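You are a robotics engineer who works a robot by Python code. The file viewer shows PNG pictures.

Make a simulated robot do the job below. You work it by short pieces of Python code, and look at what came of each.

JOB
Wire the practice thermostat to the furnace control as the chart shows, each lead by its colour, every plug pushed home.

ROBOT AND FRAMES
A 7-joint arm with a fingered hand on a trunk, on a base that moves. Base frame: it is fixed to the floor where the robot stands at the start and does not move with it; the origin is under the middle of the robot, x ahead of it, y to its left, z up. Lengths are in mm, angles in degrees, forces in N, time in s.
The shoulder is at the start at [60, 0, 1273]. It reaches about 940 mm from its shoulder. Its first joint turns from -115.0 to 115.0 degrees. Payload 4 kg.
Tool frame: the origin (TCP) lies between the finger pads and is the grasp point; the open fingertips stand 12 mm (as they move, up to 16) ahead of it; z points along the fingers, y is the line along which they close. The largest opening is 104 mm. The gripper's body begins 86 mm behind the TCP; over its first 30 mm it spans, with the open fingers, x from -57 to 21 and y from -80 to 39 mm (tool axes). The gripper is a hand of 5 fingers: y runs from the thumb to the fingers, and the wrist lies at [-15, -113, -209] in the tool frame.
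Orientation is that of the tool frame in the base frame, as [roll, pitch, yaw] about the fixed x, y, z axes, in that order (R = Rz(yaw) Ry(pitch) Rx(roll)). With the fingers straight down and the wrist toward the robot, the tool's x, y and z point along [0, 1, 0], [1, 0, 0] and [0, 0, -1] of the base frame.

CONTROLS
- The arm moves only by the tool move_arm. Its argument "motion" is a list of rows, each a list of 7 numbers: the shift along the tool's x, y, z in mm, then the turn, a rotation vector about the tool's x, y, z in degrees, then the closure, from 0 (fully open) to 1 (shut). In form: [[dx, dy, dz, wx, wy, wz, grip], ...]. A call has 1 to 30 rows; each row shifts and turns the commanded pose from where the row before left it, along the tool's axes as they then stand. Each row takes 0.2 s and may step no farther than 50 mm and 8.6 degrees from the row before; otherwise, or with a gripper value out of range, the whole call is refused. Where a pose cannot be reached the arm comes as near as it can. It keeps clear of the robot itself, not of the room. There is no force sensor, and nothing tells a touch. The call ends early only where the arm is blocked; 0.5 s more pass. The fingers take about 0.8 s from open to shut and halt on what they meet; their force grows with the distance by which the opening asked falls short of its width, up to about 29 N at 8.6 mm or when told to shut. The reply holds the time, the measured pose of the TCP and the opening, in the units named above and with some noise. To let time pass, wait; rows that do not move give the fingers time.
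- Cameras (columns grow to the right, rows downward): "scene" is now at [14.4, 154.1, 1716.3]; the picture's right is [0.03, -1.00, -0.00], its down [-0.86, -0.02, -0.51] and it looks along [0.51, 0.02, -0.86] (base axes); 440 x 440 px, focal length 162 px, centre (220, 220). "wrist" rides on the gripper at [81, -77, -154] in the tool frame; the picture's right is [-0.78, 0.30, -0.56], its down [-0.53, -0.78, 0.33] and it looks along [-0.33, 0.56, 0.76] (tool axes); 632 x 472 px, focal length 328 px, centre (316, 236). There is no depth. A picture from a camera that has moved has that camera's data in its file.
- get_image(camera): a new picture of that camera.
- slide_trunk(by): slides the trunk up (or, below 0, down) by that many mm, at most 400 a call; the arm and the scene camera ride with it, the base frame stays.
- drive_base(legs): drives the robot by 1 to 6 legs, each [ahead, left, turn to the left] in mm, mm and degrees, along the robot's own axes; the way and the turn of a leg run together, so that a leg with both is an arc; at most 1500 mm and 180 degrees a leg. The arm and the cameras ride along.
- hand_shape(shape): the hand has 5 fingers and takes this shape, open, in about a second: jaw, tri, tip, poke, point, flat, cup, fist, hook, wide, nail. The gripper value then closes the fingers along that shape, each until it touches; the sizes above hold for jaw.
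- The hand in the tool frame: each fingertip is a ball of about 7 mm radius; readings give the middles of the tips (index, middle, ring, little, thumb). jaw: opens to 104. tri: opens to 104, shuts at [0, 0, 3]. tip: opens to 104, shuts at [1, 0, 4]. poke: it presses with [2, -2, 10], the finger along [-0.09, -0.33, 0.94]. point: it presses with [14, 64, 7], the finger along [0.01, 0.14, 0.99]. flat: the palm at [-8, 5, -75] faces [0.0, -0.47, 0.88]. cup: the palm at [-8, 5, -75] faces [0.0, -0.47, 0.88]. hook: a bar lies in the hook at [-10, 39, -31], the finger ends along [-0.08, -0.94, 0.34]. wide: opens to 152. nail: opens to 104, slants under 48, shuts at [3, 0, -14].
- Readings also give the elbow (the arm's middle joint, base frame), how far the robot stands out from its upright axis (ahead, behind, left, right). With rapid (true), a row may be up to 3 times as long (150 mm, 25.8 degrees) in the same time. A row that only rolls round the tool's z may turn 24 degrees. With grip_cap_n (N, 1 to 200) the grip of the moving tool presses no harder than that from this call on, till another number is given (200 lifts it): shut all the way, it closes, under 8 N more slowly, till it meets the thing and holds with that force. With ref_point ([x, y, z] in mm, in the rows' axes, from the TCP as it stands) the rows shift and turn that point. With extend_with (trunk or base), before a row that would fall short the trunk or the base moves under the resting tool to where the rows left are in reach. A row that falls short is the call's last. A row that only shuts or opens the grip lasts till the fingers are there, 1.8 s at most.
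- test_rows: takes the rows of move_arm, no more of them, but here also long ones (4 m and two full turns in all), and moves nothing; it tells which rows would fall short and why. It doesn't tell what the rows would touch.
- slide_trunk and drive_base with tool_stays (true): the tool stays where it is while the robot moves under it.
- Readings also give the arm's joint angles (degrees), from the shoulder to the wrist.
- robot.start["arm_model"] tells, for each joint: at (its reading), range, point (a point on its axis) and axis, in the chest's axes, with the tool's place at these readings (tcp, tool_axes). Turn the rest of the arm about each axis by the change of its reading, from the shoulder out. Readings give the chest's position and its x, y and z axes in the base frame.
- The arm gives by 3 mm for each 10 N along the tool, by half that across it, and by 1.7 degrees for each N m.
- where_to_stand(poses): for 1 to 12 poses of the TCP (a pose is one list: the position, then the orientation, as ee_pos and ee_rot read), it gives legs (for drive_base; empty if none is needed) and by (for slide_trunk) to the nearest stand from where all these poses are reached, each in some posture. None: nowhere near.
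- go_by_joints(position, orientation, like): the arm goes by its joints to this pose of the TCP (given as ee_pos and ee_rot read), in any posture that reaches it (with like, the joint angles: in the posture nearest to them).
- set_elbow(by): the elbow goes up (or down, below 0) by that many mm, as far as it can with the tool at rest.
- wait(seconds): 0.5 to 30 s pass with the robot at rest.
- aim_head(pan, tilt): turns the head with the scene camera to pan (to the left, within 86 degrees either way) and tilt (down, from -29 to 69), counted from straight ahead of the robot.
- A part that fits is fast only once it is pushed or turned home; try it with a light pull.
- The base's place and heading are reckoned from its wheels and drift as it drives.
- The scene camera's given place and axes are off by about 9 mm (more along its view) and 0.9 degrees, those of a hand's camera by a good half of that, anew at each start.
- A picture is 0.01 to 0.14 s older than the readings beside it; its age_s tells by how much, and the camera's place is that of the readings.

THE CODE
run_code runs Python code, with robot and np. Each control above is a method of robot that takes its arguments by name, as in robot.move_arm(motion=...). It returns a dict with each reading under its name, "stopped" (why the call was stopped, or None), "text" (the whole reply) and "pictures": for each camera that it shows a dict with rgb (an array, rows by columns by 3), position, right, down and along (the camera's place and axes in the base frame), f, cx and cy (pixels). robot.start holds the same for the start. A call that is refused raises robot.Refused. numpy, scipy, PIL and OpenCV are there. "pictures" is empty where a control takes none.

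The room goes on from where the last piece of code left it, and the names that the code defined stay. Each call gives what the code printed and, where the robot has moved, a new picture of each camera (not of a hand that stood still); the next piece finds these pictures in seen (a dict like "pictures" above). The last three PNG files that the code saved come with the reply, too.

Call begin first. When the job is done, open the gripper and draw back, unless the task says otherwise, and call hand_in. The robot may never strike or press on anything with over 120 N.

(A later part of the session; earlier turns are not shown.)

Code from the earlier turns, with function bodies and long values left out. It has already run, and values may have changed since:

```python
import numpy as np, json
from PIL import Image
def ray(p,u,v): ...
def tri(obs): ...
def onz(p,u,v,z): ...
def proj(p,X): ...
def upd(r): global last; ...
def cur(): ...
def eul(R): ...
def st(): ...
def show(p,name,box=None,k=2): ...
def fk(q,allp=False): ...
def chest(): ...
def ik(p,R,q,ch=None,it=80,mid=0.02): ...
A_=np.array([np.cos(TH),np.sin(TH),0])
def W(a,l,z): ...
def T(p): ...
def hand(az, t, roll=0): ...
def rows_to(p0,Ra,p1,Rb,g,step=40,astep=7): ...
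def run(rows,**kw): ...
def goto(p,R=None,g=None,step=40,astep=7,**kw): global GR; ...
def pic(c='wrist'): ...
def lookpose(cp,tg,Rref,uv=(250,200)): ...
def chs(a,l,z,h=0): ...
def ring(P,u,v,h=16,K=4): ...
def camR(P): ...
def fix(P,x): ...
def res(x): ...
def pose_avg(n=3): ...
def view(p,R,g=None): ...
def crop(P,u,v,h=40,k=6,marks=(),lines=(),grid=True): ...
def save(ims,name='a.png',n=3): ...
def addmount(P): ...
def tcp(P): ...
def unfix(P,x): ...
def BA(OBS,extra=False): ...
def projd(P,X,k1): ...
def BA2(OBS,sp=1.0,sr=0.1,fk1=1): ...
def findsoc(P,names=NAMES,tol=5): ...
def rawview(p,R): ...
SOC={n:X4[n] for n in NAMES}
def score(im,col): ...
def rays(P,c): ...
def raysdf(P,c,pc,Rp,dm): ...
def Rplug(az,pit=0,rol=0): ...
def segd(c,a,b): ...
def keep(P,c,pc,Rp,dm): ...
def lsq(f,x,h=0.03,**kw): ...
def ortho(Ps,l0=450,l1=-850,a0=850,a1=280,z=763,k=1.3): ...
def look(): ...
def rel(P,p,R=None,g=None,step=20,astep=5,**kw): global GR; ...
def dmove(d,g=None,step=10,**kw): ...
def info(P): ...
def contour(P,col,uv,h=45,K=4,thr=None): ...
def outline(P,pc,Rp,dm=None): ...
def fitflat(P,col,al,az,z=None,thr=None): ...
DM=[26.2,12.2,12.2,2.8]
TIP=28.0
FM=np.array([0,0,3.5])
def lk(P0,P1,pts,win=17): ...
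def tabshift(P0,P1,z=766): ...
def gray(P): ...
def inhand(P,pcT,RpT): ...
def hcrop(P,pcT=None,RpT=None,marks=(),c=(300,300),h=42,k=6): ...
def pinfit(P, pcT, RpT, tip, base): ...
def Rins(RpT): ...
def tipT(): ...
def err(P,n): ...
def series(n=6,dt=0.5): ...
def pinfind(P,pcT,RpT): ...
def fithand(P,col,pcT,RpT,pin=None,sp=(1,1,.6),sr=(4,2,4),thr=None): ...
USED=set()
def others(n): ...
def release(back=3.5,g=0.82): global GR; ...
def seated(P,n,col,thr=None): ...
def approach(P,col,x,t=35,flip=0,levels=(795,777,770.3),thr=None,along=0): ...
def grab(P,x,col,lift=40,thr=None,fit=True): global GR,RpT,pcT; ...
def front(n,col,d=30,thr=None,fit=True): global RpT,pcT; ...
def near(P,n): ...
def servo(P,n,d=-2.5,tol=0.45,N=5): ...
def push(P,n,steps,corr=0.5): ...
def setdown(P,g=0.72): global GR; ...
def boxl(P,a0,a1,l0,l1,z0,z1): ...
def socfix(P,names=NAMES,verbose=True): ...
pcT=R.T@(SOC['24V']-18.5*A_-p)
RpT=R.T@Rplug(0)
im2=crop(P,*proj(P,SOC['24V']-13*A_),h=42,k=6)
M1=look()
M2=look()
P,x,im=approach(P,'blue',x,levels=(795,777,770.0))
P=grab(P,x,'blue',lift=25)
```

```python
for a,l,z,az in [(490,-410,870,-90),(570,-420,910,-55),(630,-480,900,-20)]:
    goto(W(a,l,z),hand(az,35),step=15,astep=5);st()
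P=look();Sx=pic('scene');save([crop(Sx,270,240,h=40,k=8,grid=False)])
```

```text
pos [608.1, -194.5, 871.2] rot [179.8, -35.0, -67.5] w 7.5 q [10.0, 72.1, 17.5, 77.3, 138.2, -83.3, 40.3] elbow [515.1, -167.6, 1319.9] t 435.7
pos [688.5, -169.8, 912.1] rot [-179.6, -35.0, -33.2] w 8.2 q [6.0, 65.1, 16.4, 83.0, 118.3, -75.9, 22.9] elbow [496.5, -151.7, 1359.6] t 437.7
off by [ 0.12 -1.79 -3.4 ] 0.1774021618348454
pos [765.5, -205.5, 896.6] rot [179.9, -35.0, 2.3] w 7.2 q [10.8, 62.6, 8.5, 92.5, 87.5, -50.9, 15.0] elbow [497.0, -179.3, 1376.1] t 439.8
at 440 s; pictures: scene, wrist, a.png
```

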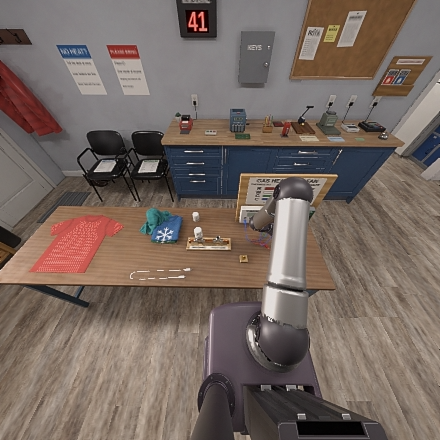

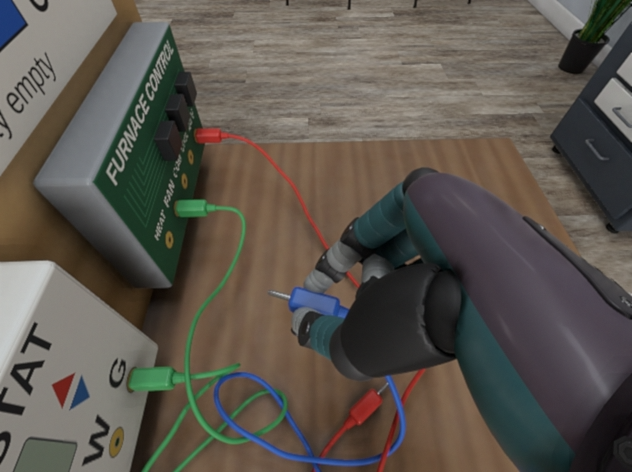

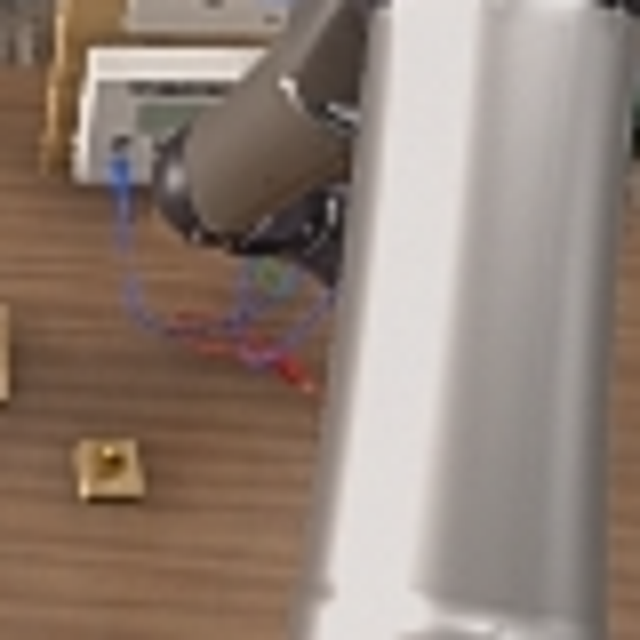

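```python
goto(W(655,-620,870),hand(0,35),step=15,astep=5);Pm=look();show(Pm,'b.png',k=1)
P,im0=front('COM','blue')
save([im0])
```

```text
socfix ['HEAT', 'COM', 'COOL'] [ 0.1   0.1  -0.41] px 0.05
tcp [ 695.66 -648.42  832.56] az -0.6 t 35.2 roll -0.0 w 7.2 ft [[1.4, 9.7, 3.6], [0.4, -12.8, 3.0]] q [25.3, 77.2, -2.5, 70.0, 58.6, -22.7, 14.2] elb [ 395. -443. 1290.]
inhand d [ 0.51  0.45  0.02 -0.53  0.12 -2.02  0.46] n 59 sd 0.18 pin [267.31 290.23] [288.8 296.9] [-0.19 -0.12 -0.23]
tip- COM [-29.85  -0.95   1.56] yaw -2.1 pitch 0.2
at 446 s; pictures: scene, wrist, b.png, a.png
```

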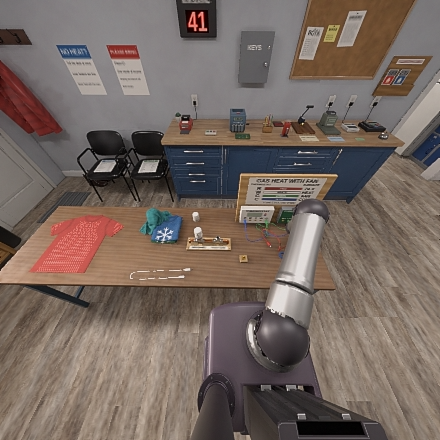

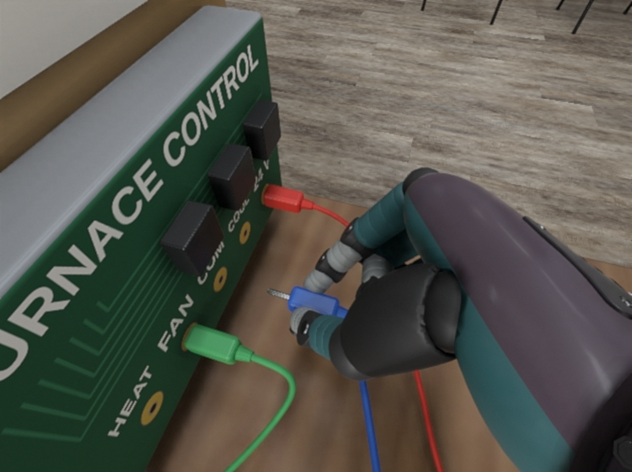

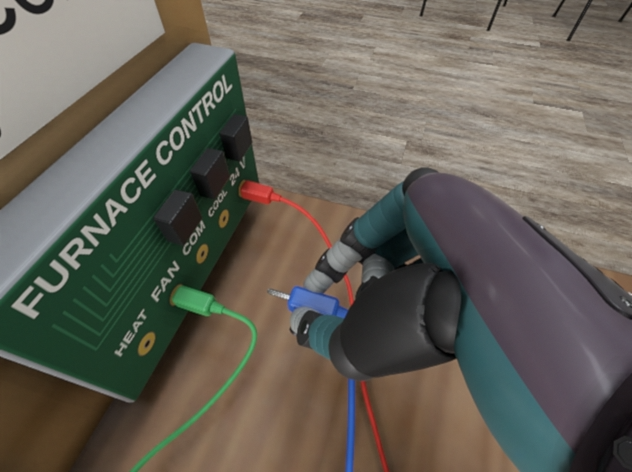

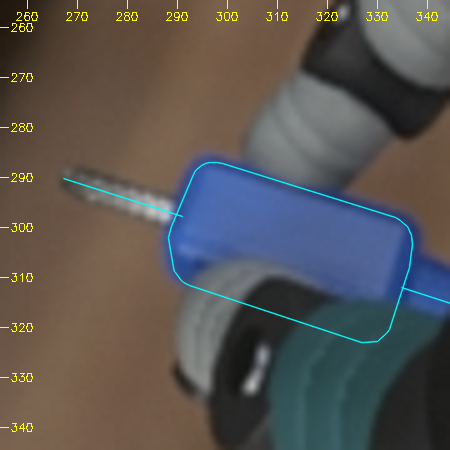

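```python
P,im1=near(P,'COM')
P,ims=push(P,'COM',[3,3,3],corr=0.5);save([im1,ims[0],ims[2]])
```

```text
socfix ['HEAT', 'COM', 'COOL'] [-0.4   0.02  0.12] px 0.06
tip- COM [-4.87  0.67 -1.03] yaw 0.1 pitch 0.0
tip- COM [-3.76  0.2   0.94] yaw 0.1 pitch -0.0
tip- COM [-2.6  -0.08  0.11] yaw 0.0 pitch 0.1
tip- COM [-0.5   0.59  0.23] yaw 0.0 pitch 0.1
tip- COM [ 2.49 -0.42  1.4 ] yaw 0.1 pitch -0.1
tip- COM [ 5.02 -0.52  0.2 ] yaw -0.0 pitch -0.0
at 453 s; pictures: scene, wrist, a.png
```

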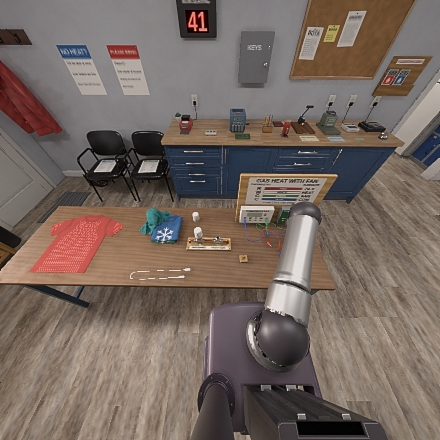

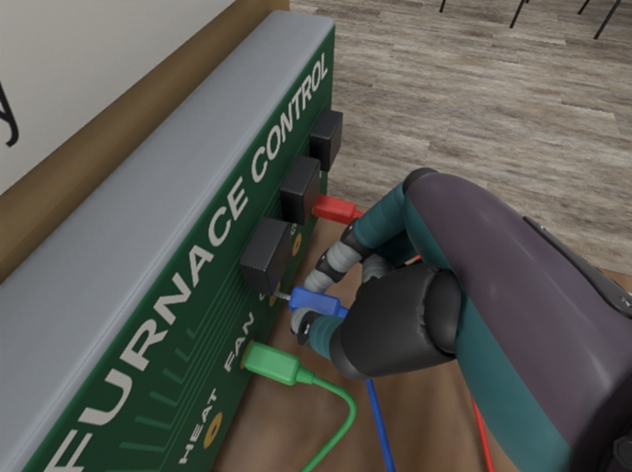

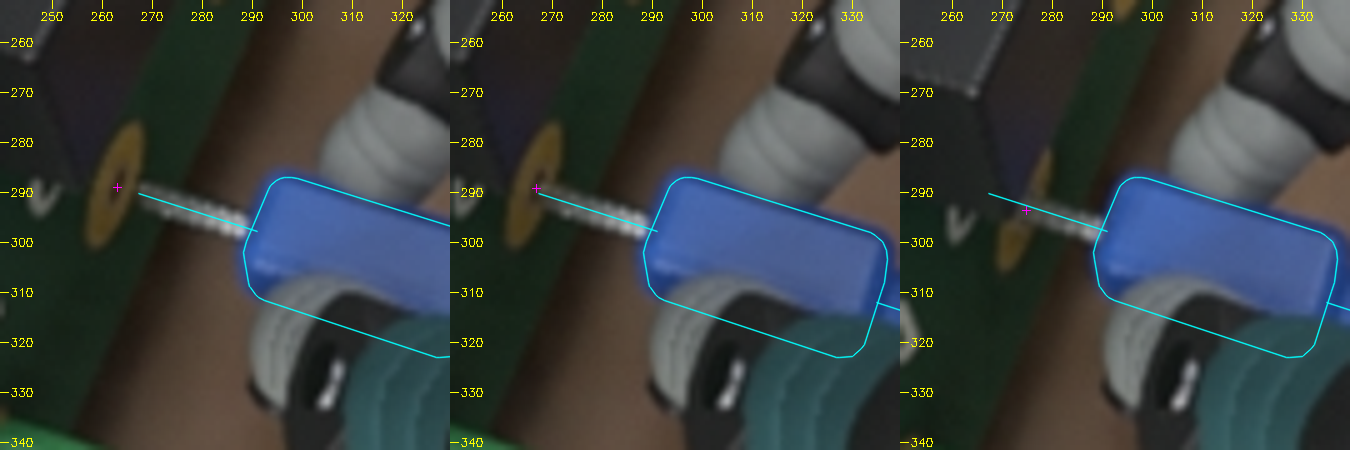

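```python
def home(P,n,steps=((3,0.1),(3,0.6),(3,0.8),(3,0.7),(2,0.4),(2,0.2)),cap=23):
    ims=[];P,_=push(P,n,[2],corr=0.5);run([[0,0,0,0,0,0,1.0]],grip_cap_n=cap)
    for d,s_ in steps:
        e=np.clip(T(P['pose'][0]+P['pose'][1]@tipT()-SOC[n]),-1.2,1.2)
        dmove((d,s_-0.3*e[1],-0.3*e[2]),step=2);P=socfix(look(),others(n),verbose=False);err(P,n)
        ims.append(hcrop(P,pcT,RpT,c=(295,297),h=45,k=5,marks=[proj(P,SOC[n])]))
    return P,ims
P,ims=home(P,'COM');save(ims[-3:])
```

```text
tip- COM [ 7.53 -0.4  -0.56] yaw 0.0 pitch -0.0
tip- COM [ 9.29 -0.31 -0.25] yaw 0.0 pitch -0.1
tip- COM [10.68 -0.5  -0.08] yaw -0.1 pitch -0.1
tip- COM [14.3  0.4  0.1] yaw -0.2 pitch -0.2
tip- COM [15.92  0.69 -0.2 ] yaw -0.3 pitch -0.2
tip- COM [16.32  0.22 -0.54] yaw -0.3 pitch -0.3
tip- COM [16.92  0.15 -0.12] yaw -0.3 pitch -0.4
at 463 s; pictures: scene, wrist, a.png
```

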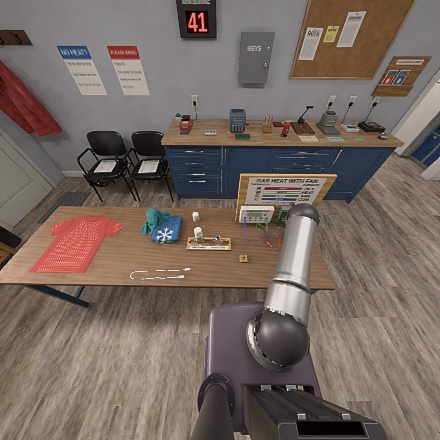

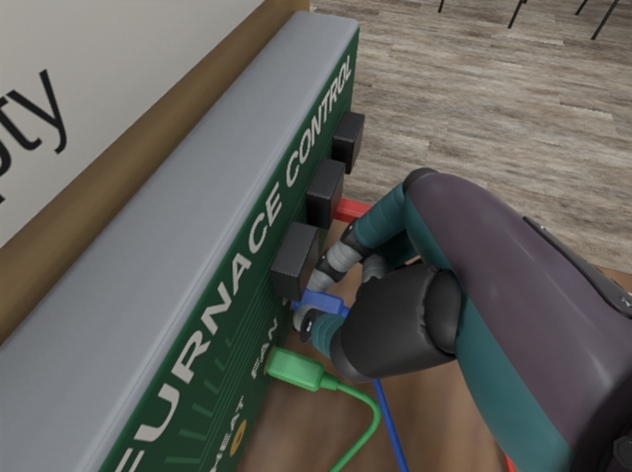

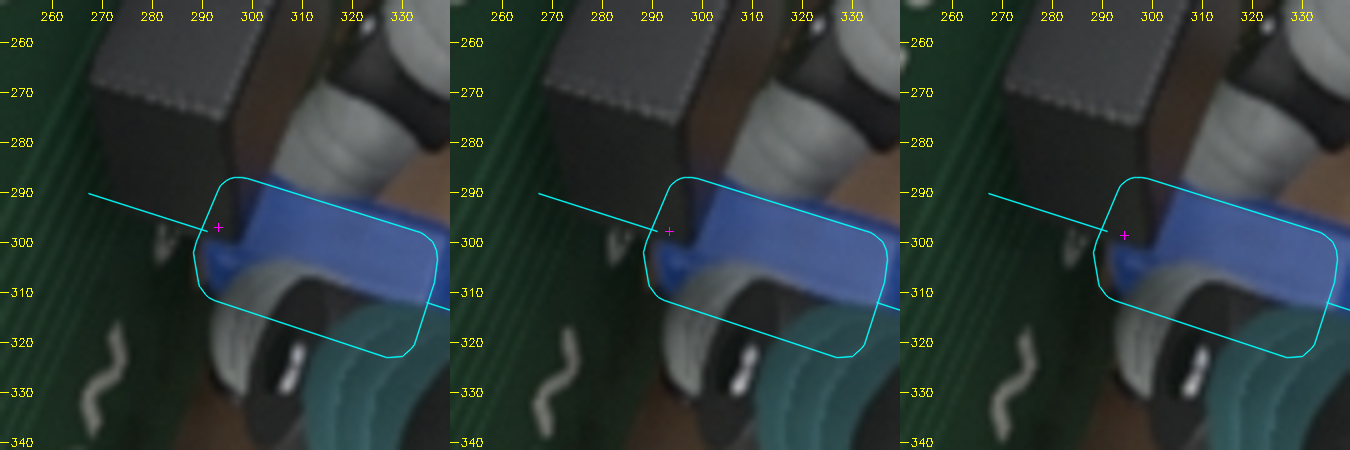

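```python
dmove((-3,-1.8,0),step=3)
Q=release(back=4);USED.add('COM');P=socfix(look(),others('COM'))
im=seated(P,'COM','blue');im2=crop(P,*proj(P,SOC['COM']-13*A_),h=42,k=6)
goto(W(620,-640,950),hand(30,20),g=0.72,step=25)
goto(W(500,-600,980),hand(80,0,20));M1=look()
Image.fromarray(ortho([M1],l0=-100,k=1.3)).save('b.png');save([im,im2])
```

```text
open 21.4 [[-0.4, 17.2, 4.4], [-0.1, -16.4, 1.4]]
socfix ['HEAT', 'COOL'] [0.4  0.08 0.02] px 0.03
COM blue gap 0.59 [0.63 0.9  1.97 0.51] n 88 sd 0.32
at 473 s; pictures: scene, wrist, b.png, a.png
```

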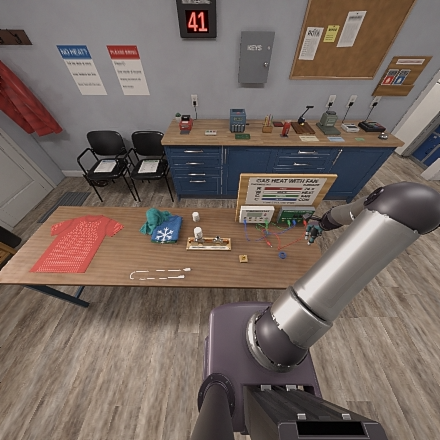

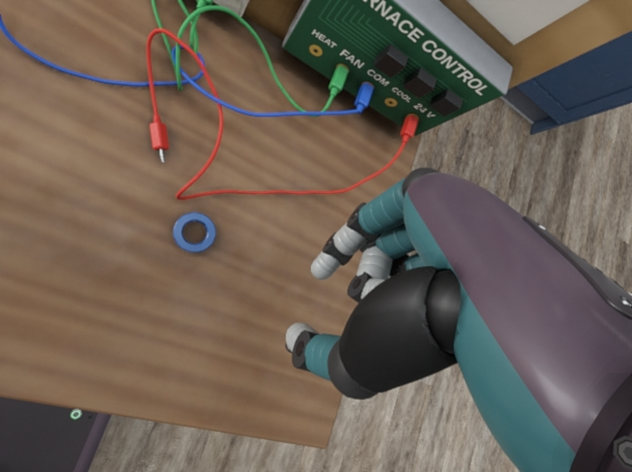

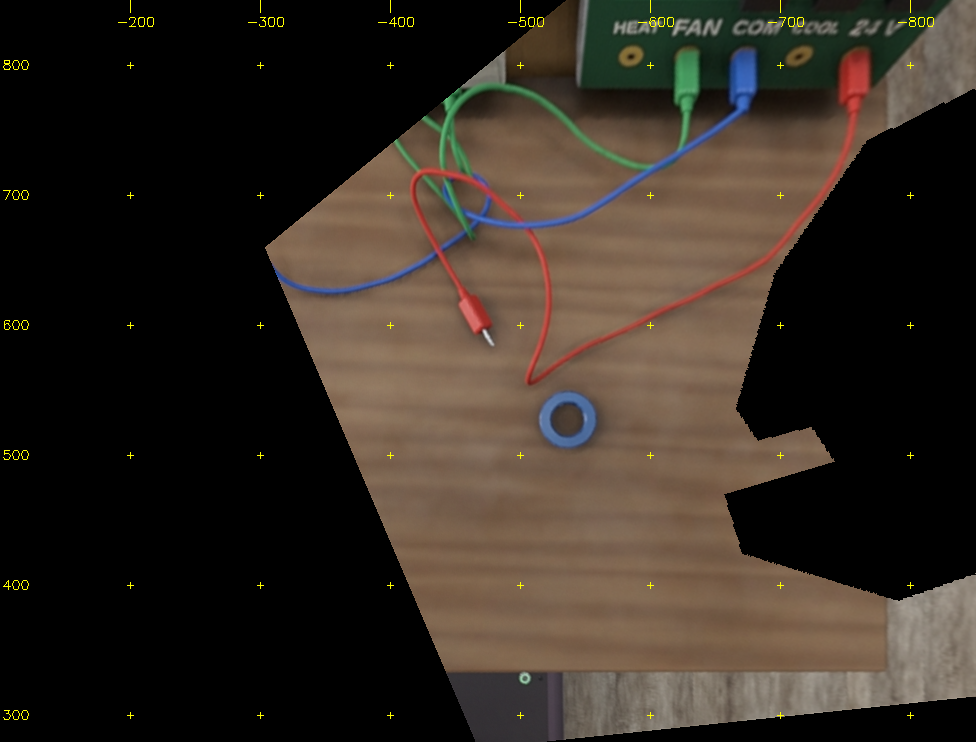

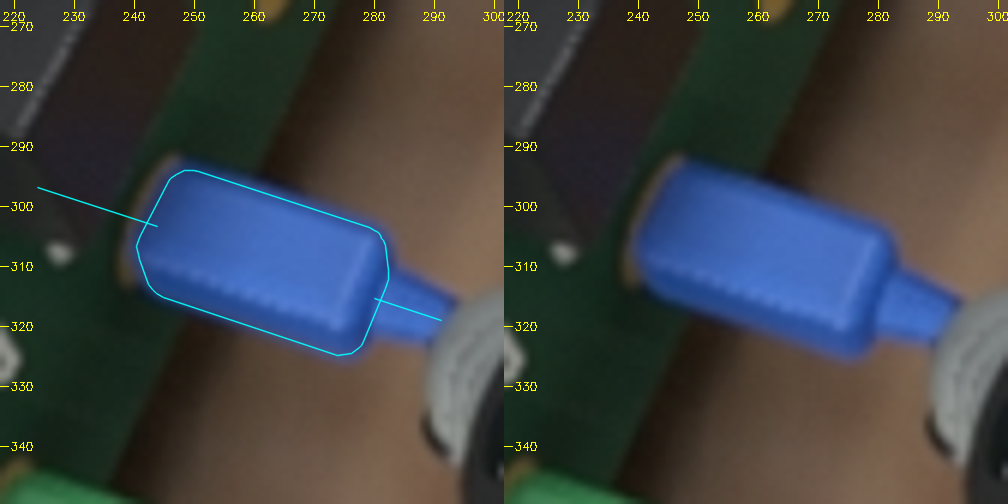

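```python
r=upd(robot.go_by_joints(position=W(540,-500,950).tolist(),orientation=eul(hand(50,0)).tolist(),like=[25,50,0,110,0,-25,10]));st()
goto(W(540,-540,890),hand(60,10,-25));Pa=look()
goto(W(560,-510,900),hand(30,0));Pb=look()
save([Pa['rgb'],Pb['rgb']]);save([crop(Q,*proj(Q,W(608,-465,768)),h=45,k=5,marks=[proj(Q,W(608,-465,768))]) for Q in (M1,Pa,Pb)],'b.png')
```

```text
pos [689.7, -256.2, 949.9] rot [180.0, 0.0, 72.3] w 31.5 q [7.6, 43.0, -17.2, 112.9, 16.1, -9.3, 7.5] elbow [422.6, -183.5, 1468.5] t 475.1
at 480 s; pictures: scene, wrist, a.png, b.png
```

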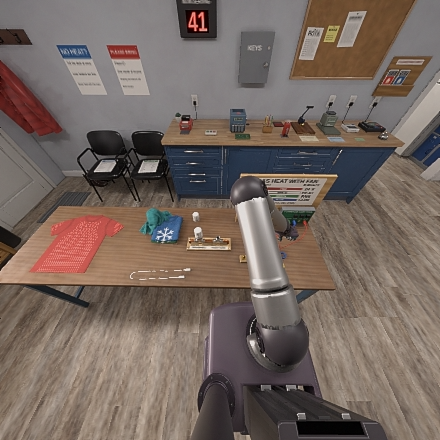

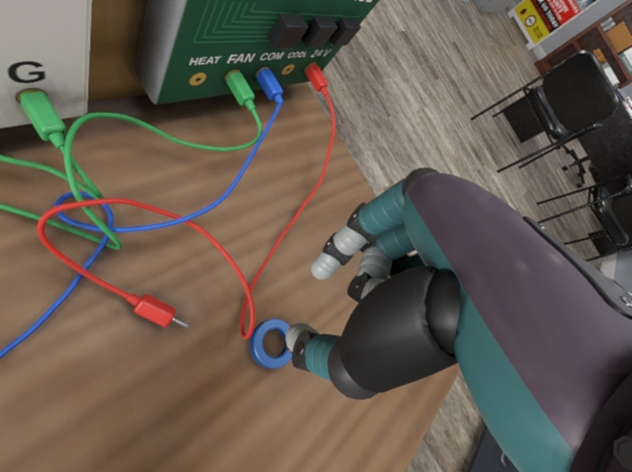

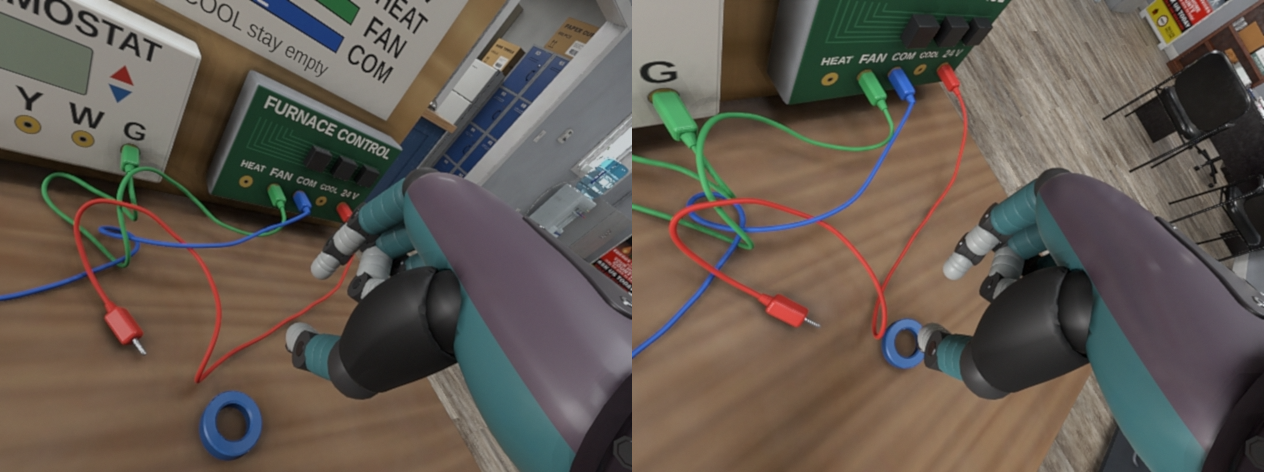

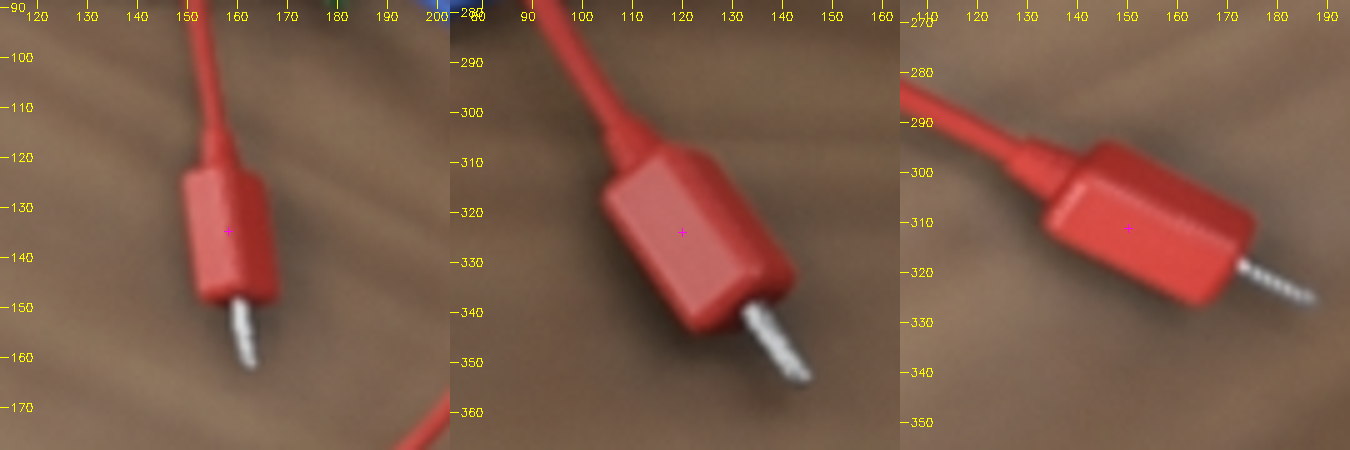

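```python
Ps=[M1,Pa,Pb];tp=[(163,162.5),(145,353.5),(187.5,325.5)];rl=[(155.5,114),(108.5,302.5),(129,296)]
a,e=tri([(Q,*u) for Q,u in zip(Ps,tp)]);b,e2=tri([(Q,*u) for Q,u in zip(Ps,rl)]);print(T(a),e,T(b),e2,np.linalg.norm(a-b))
def fit6(Ps,col,x0,tp=None):
    x=np.array(x0,float);cs0=[contour(Q,col,proj(Q,W(*x[:3]))) for Q in Ps];G=lambda x:(W(*x[:3]),Rplug(*x[3:6]))
    for it in range(3):
        cs=[keep(Q,c,*G(x),DM) for Q,c in zip(Ps,cs0)]
        def f(x):
            pc,Rp=G(x);r=[raysdf(Q,c,pc,Rp,DM)-x[6] for Q,c in zip(Ps,cs)]
            if tp: r+=[proj(Q,pc+Rp[:,0]*TIP)-u for Q,u in zip(Ps,tp)]
            return np.concatenate(r)
        o=lsq(f,x,loss='soft_l1',f_scale=0.4);x=o.x
    print(x,o.cost);return x,[crop(Q,*proj(Q,G(x)[0]),h=45,k=5,lines=outline(Q,*G(x))) for Q in Ps]
d=T(a-b)/np.linalg.norm(a-b);c=T(a)-d*28
for r0 in(-40,0,35): x6,ims=fit6(Ps,'red',[*c,np.degrees(np.arctan2(d[1],d[0])),np.degrees(np.arcsin(d[2])),r0,0.2],tp)
save(ims)
```

```text
[ 582.81 -481.18  769.27] [0.91, 0.5, 1.03] [ 624.99 -456.33  772.51] [1.24, 0.96, 1.12] 49.067455228461995
[ 606.44 -466.89  769.85 -150.37    0.1   -42.04    0.21] 29.58951924392447
[ 606.44 -466.89  769.85 -150.37    0.11  -42.04    0.21] 29.589519174964853
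[ 606.44 -466.89  769.85 -150.37    0.1    47.96    0.21] 29.589519243924094
at 480 s; pictures: a.png
```

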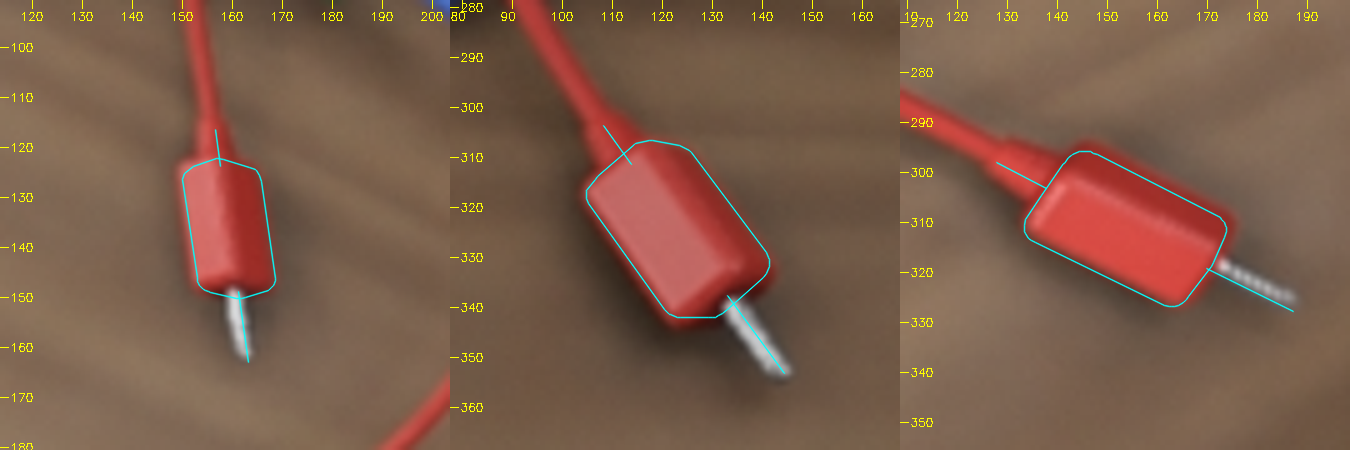

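```python
Rg=hand(29.6,0);tg=W(606.3,-466.9,771.3)
rel(Pb,tg+W(0,0,25)-Rg@FM,Rg,step=15);P=look()
rel(P,tg+W(0,0,6)-Rg@FM,Rg,step=8);P=look();i0=crop(P,305,300,h=45,k=5,lines=outline(P,W(*x6[:3]),Rplug(*x6[3:6])))
rel(P,tg-Rg@FM,Rg,step=8);P=look();info(P);i1=crop(P,305,300,h=45,k=5,lines=outline(P,W(*x6[:3]),Rplug(*x6[3:6])))
GR=1.0;run([[0,0,0,0,0,0,1.0]],grip_cap_n=5);P=look();info(P)
save([i0,i1,crop(P,305,300,h=45,k=5)])
```

```text
tcp [ 606.36 -465.93  773.97] az 29.6 t 0.1 roll -0.2 w 31.5 ft [[0.4, 21.4, 4.5], [0.2, -22.2, 2.8]] q [-20.9, 86.1, -43.0, 86.0, 72.0, 7.0, 9.9] elb [ 408. -169. 1240.]
tcp [ 606.38 -465.88  774.36] az 29.6 t 0.1 roll -0.2 w 16.4 ft [[0.9, 11.3, 4.2], [0.5, -14.1, 1.6]] q [-20.9, 86.1, -43.1, 86.0, 71.9, 7.0, 9.9] elb [ 408. -169. 1240.]
at 488 s; pictures: scene, wrist, a.png
```

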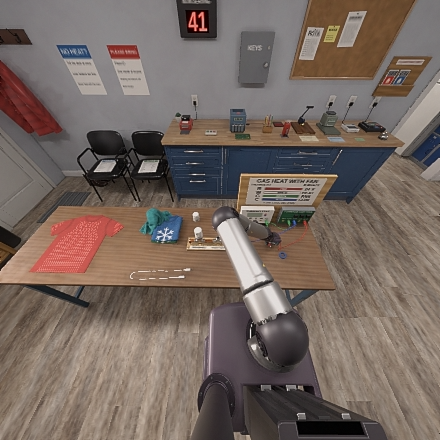

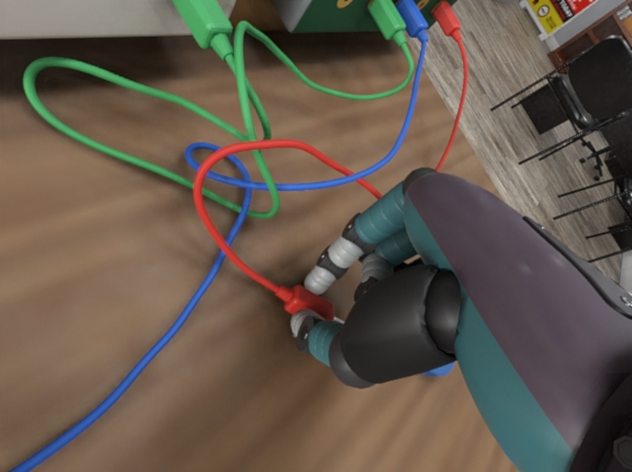

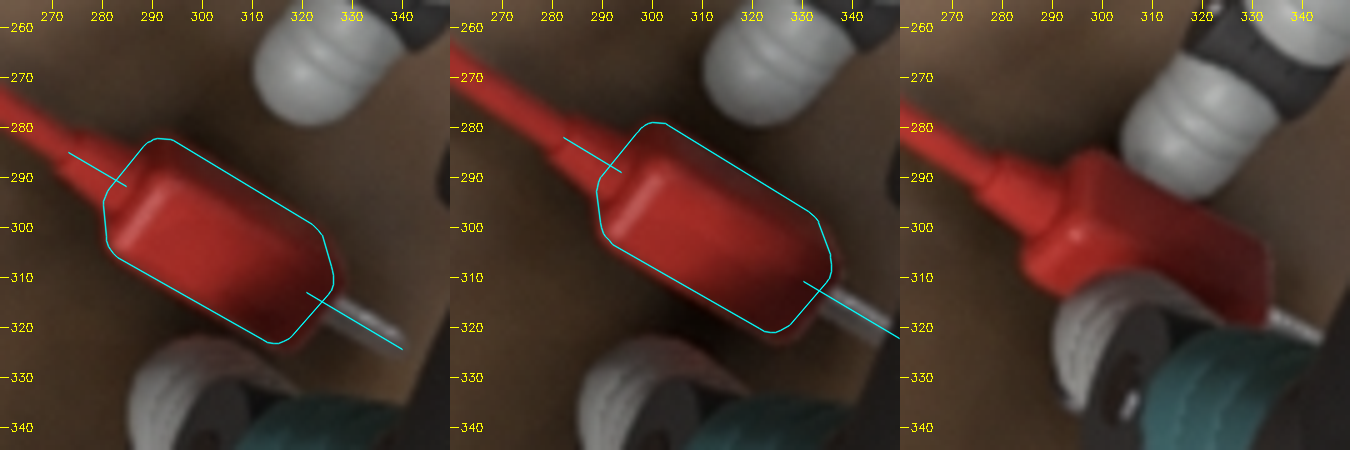

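```python
run([[0,0,0,0,0,0,1.0]],grip_cap_n=9)
p,R=P['pose'];pcT=R.T@(W(606.4,-466.5,769)-p)
dmove((0,0,30),step=8)
goto(W(580,-440,815),hand(-20,0),step=15,astep=5);st()
goto(W(570,-395,800),hand(-75,0),step=15,astep=5);P=look();info(P)
```

```text
pos [704.0, -186.1, 813.9] rot [179.5, 0.0, 2.2] w 14.4 q [-34.3, 101.9, -72.1, 75.3, 57.6, 60.0, 84.5] elbow [379.2, 43.3, 1145.2] t 492.2
off by [1.49 3.19 1.4 ] 0.3162277298936283
tcp [ 572.65 -392.27  801.16] az -75.2 t -0.1 roll 0.1 w 14.4 ft [[1.0, 9.8, 3.6], [1.0, -13.4, 1.7]] q [-20.6, 100.9, -70.3, 53.0, 60.5, 94.2, 136.6] elb [ 404. -174. 1146.]
at 495 s; pictures: scene, wrist
```

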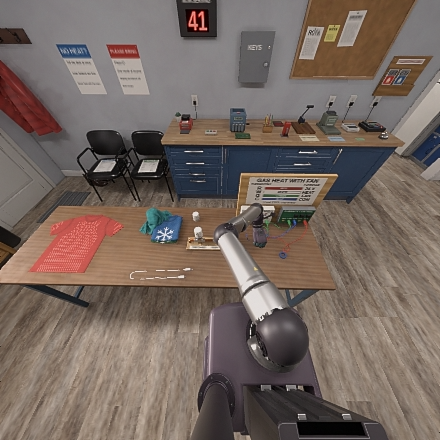

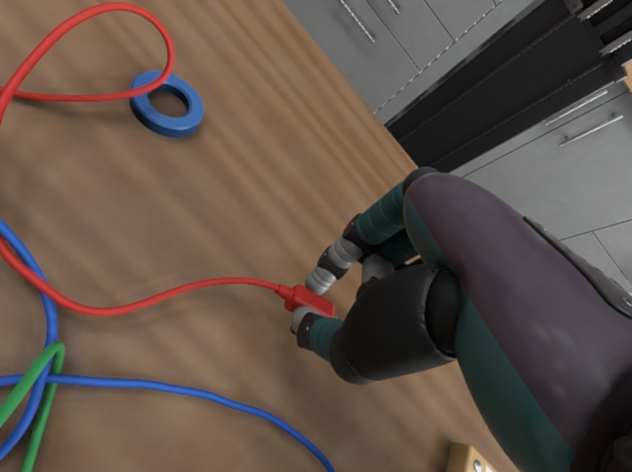

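```python
print('ring',T(onz(P,167,101,769)))
setdown(P);P=look();print('ring',T(onz(P,*proj(P,W(527,-536,769)),769)),proj(P,W(527,-536,769)));show(P,'b.png',k=1)
goto(W(560,-400,920),step=20)
goto(W(540,-420,950),hand(0,10),step=25,astep=6);st()
r=upd(robot.go_by_joints(position=W(530,-450,950).tolist(),orientation=eul(hand(95,30)).tolist(),like=[45,55,20,110,-40,-15,20]));st()
goto(W(550,-440,880),hand(100,35),step=20);P=look();info(P)
```

```text
ring [ 528.09 -537.27  769.  ]
ring [ 527. -536.  769.] [164.56 124.26]
off by [-1.6  -0.77 -4.1 ] 0.385947874212675
pos [657.7, -183.3, 945.9] rot [179.8, -10.2, 22.7] w 30.2 q [-49.0, 75.8, -70.4, 109.6, 58.7, 32.9, 53.4] elbow [298.1, 81.2, 1285.8] t 506.4
pos [660.8, -214.5, 950.0] rot [179.9, -29.9, 117.4] w 30.2 q [87.9, 85.4, 72.2, 100.7, -53.7, 33.3, -5.0] elbow [342.3, -559.9, 1232.5] t 512.6
tcp [ 550.44 -438.81  879.01] az 99.9 t 35.1 roll -0.1 w 30.2 ft [[0.3, 21.4, 3.7], [-0.4, -22.0, 3.2]] q [82.5, 98.2, 71.0, 88.6, -50.7, 38.8, -17.8] elb [ 134. -642. 1157.]
at 515 s; pictures: scene, wrist, b.png
```

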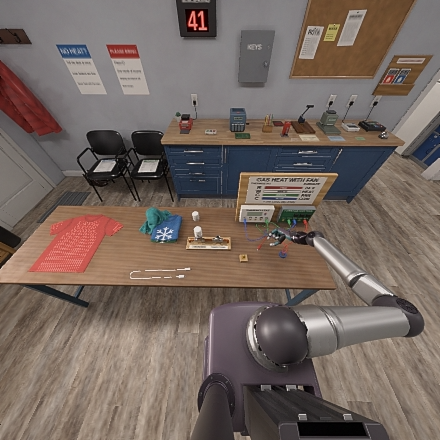

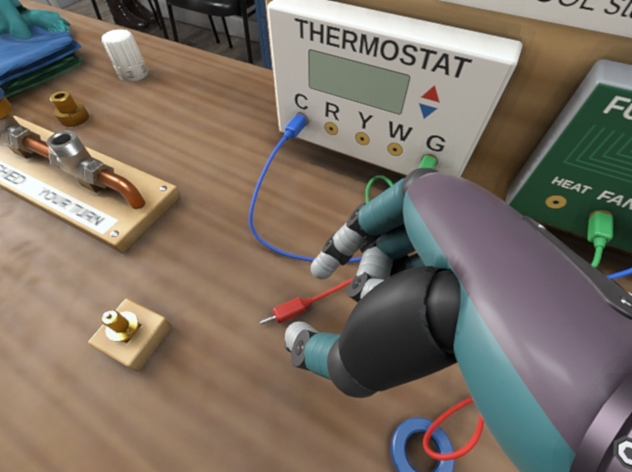

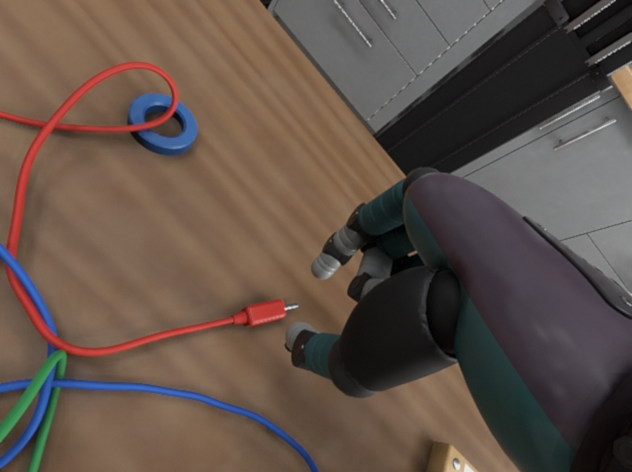

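```python
c=T(onz(P,289,309,768.5));t_=T(onz(P,260,322,768.5));az=np.degrees(np.arctan2(t_[1]-c[1],t_[0]-c[0]));print(c,az)
x,im=fitflat(P,'red',c[:2],az);Pa=P
Rg=hand(x[2],35);d=Rplug(x[2])[:,0]
goto(W(x[0],x[1],850)-30*d,Rg,step=15,astep=5);P=look();info(P)
x,im2=fitflat(P,'red',x[:2],x[2])
x6,ims=fit6([Pa,P],'red',[x[0],x[1],768.5,x[2],0,0,0.2]);save([im,im2]+[i[25:425,25:425] for i in ims],n=4)
```

```text
[ 575.79 -399.26  768.5 ] 143.37093177885478
fit red [ 575.59 -399.01  143.45] n 58 mean -0.43 sd 0.26
tcp [ 599.32 -415.23  850.53] az 143.5 t 35.1 roll 0.1 w 30.2 ft [[0.3, 21.4, 3.7], [-0.4, -22.0, 3.2]] q [50.4, 104.1, 78.9, 43.4, -42.3, 82.4, -57.5] elb [ 306. -559. 1120.]
fit red [ 574.82 -398.87  148.15] n 55 mean -0.61 sd 0.61
[ 574.49 -400.42  772.74  149.67   15.98  -15.91   -0.05] 5.796564855009225
at 517 s; pictures: scene, wrist, a.png
```

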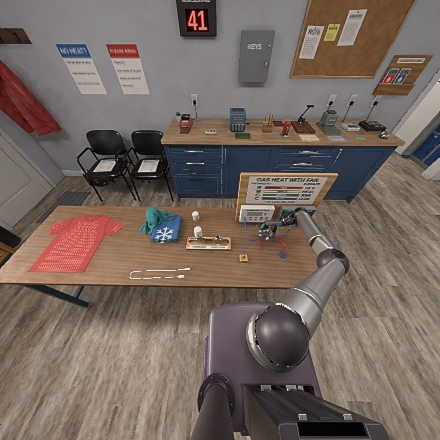

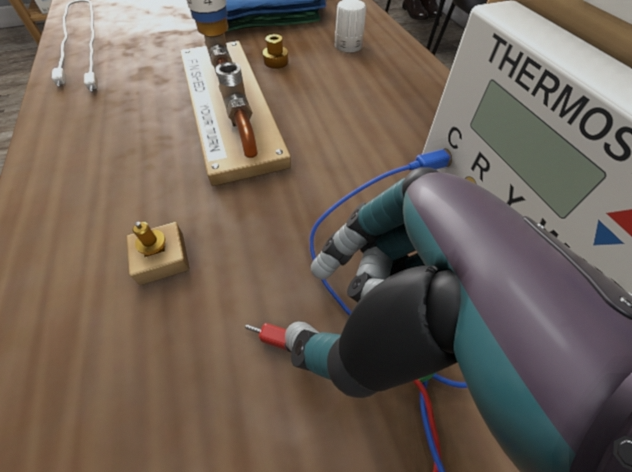

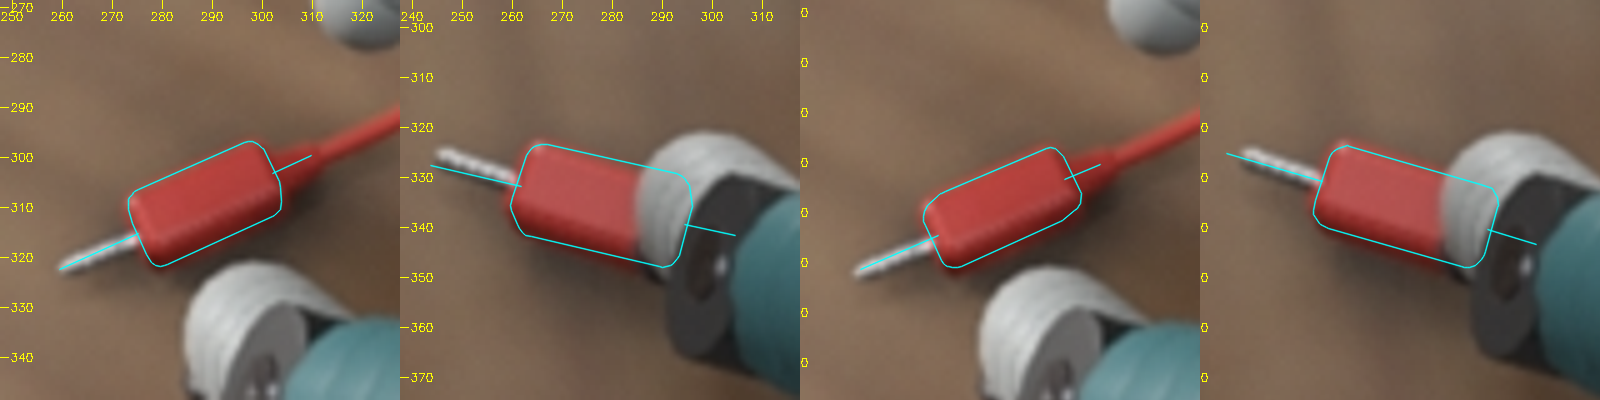

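```python
x=np.array([575.3,-399.0,143.0])
P,x,im=approach(P,'red',x,levels=(795,777,770.0));save([im,hcrop(P,h=40,k=5)])
```

```text
fit red [ 575.88 -398.4   147.67] n 90 mean -0.75 sd 0.58
fit red [ 575.56 -399.58  144.  ] n 96 mean -0.41 sd 0.32
to go [-0.85  1.03  0.2 ]
fit red [ 575.5  -399.24  143.81] n 97 mean -0.14 sd 0.25
to go [ 0.38  0.88 -1.13]
tcp [ 576.81 -401.2   774.  ] az 147.7 t 34.9 roll 0.2 w 30.2 ft [[0.3, 21.4, 3.7], [-0.4, -22.0, 3.2]] q [46.3, 109.4, 70.2, 37.1, -37.3, 79.9, -68.4] elb [ 316. -535. 1097.]
at 524 s; pictures: scene, wrist, a.png
```

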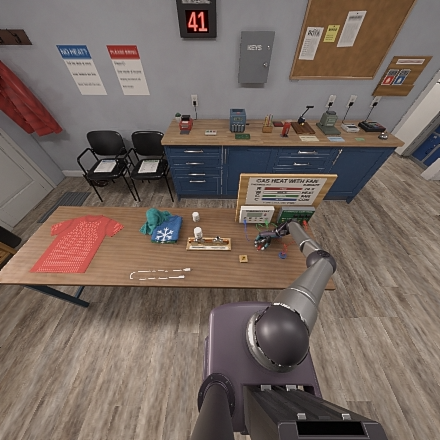

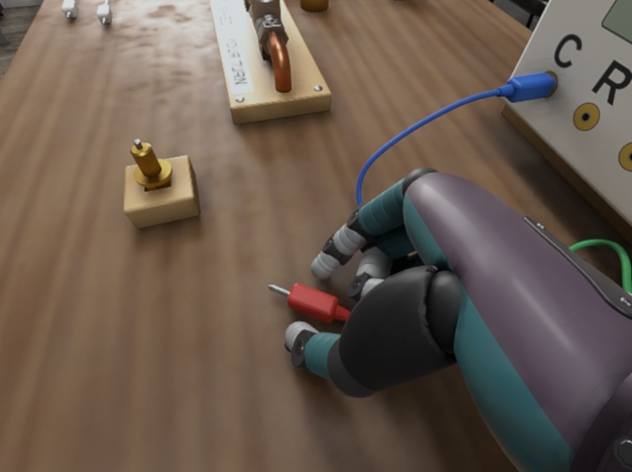

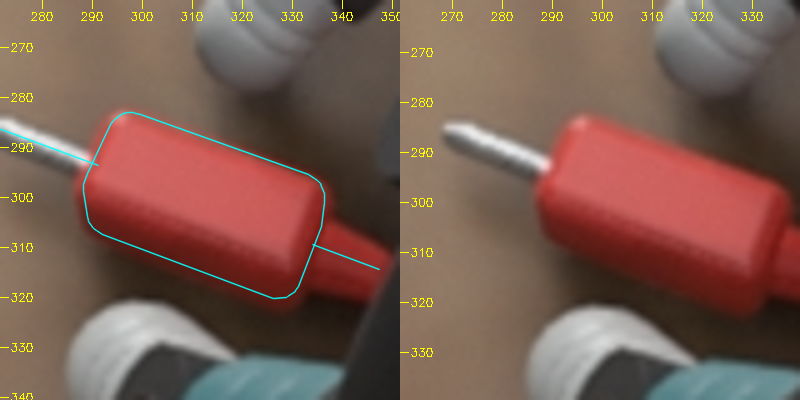

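```python
x,im=fitflat(P,'red',x[:2],x[2],thr=38)
P,x,im=approach(P,'red',x,levels=(770.0,),thr=38)
P=grab(P,x,'red',thr=45)
```

```text
fit red [ 575.18 -399.39  143.6 ] n 103 mean 0.42 sd 0.22
fit red [ 574.74 -398.95  143.32] n 104 mean 0.26 sd 0.19
to go [ 0.5  -0.19  0.27]
tcp [ 575.85 -399.96  772.59] az 143.5 t 35.1 roll 0.1 w 30.2 ft [[0.3, 21.4, 3.7], [-0.4, -22.0, 3.2]] q [49.3, 109.2, 69.7, 41.3, -37.0, 75.8, -65.2] elb [ 301. -548. 1097.]
plug in tool [-1.24  0.14  4.37]
tcp [ 575.35 -400.95  811.53] az 143.5 t 35.1 roll 0.2 w 8.2 ft [[1.2, 8.7, 3.5], [-0.5, -14.0, 2.7]] q [52.0, 104.8, 69.4, 47.8, -36.0, 75.3, -61.5] elb [ 299. -564. 1123.]
inhand d [-0.37  2.4  -0.08 -1.39  0.42  1.06  0.16] n 58 sd 0.36 pin [266.3  292.95] [286.73 298.83] [-0.65  0.06 -0.07]
at 530 s; pictures: scene, wrist, a.png
```

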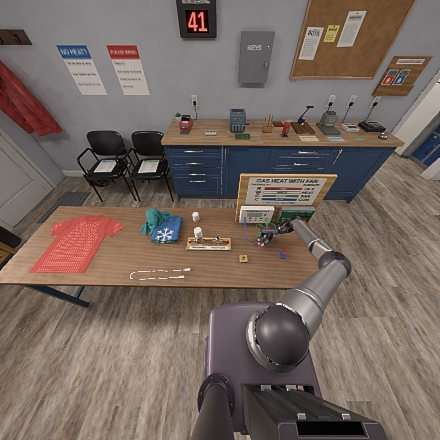

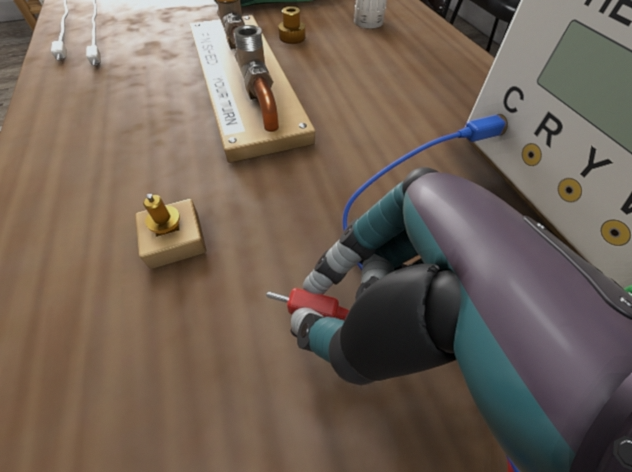

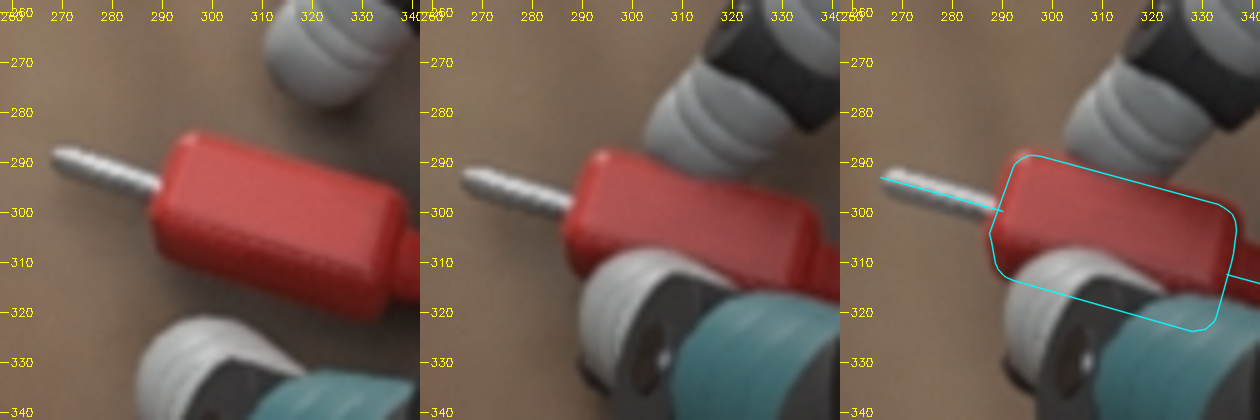

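```python
goto(W(590,-385,870),hand(100,35),step=15,astep=5);st()
goto(W(610,-370,880),hand(60,35),step=15,astep=5);upd(robot.set_elbow(by=200));st()
goto(W(650,-355,865),hand(5,35),step=15,astep=5);st()
P,im0=front('R','red',thr=45);save([im0])
```

```text
pos [693.8, -131.8, 868.6] rot [-179.7, -34.8, 122.3] w 7.5 q [69.8, 91.5, 60.9, 86.2, -33.8, 26.8, -24.0] elbow [434.4, -502.4, 1203.8] t 532.6
pos [704.1, -108.0, 881.1] rot [179.8, -35.0, 82.3] w 8.2 q [24.6, 60.3, 5.2, 107.4, -30.9, -36.4, 52.3] elbow [493.2, -256.6, 1385.4] t 536.9
pos [734.9, -80.5, 865.4] rot [-179.9, -35.1, 27.3] w 8.2 q [-11.6, 65.1, -7.5, 97.5, 72.0, -35.3, 30.5] elbow [450.2, -62.1, 1360.5] t 540.6
socfix ['R', 'Y', 'W', 'HEAT'] [ 0.02 -0.09 -0.33] px 0.15
tcp [ 696.27 -354.16  829.79] az -1.1 t 35.4 roll 0.2 w 7.7 ft [[1.2, 8.7, 3.5], [0.9, -13.9, 3.9]] q [-9.9, 73.9, -4.7, 81.4, 88.0, -38.5, 16.9] elb [ 416. -238. 1310.]
inhand d [ 0.89  0.59  0.13  0.23 -0.42 -1.49  0.47] n 62 sd 0.46 pin [264.2 292.3] [287.05 298.78] [ 0.04 -0.16 -0.42]
tip- R [-28.67  -0.85  -0.11] yaw -1.7 pitch 0.3
at 542 s; pictures: scene, wrist, a.png
```

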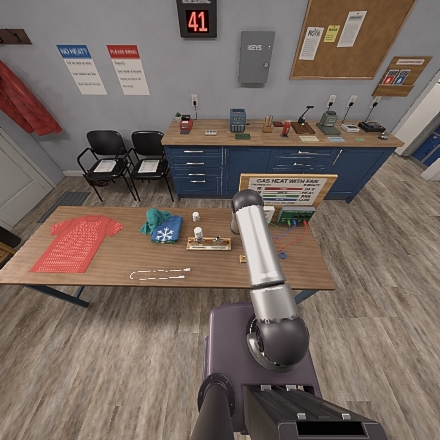

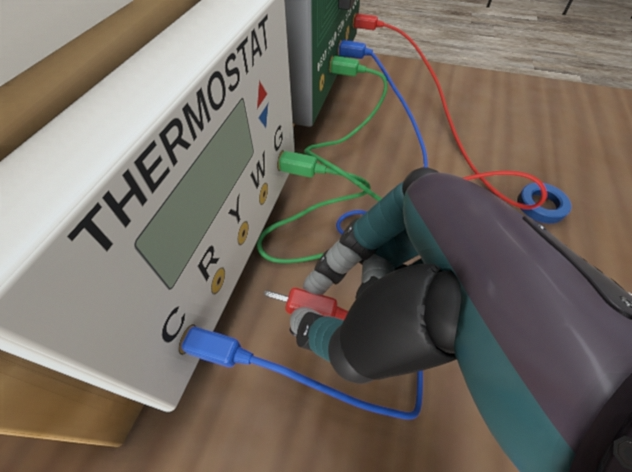

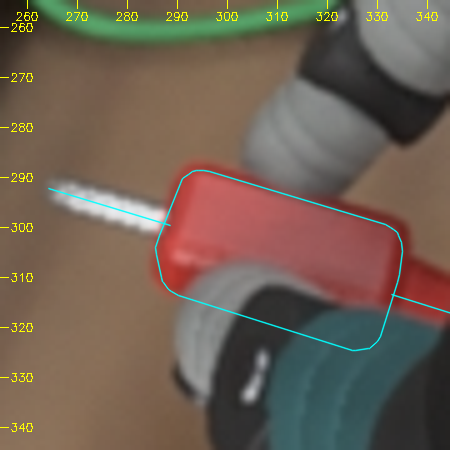

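```python
P,im1=near(P,'R')
P,ims=push(P,'R',[3,3,3],corr=0.5);save([im1,ims[0],ims[2]])
```

```text
socfix ['R', 'Y', 'W'] [ 0.04  0.35 -0.5 ] px 0.07
tip- R [-6.75 -0.94  0.83] yaw -0.0 pitch 0.1
tip- R [-3.59 -0.56 -0.59] yaw -0.1 pitch 0.2
tip- R [-2.55  0.68  0.47] yaw -0.1 pitch 0.2
tip- R [-2.52  0.28 -0.63] yaw -0.1 pitch 0.1
tip- R [-2.65  0.02 -0.23] yaw -0.1 pitch 0.1
tip- R [ 1.18 -0.83  0.75] yaw -0.1 pitch 0.1
tip- R [1.5  0.31 0.88] yaw -0.1 pitch 0.0
tip- R [6.21 1.77 1.04] yaw -0.1 pitch 0.1
at 553 s; pictures: scene, wrist, a.png
```

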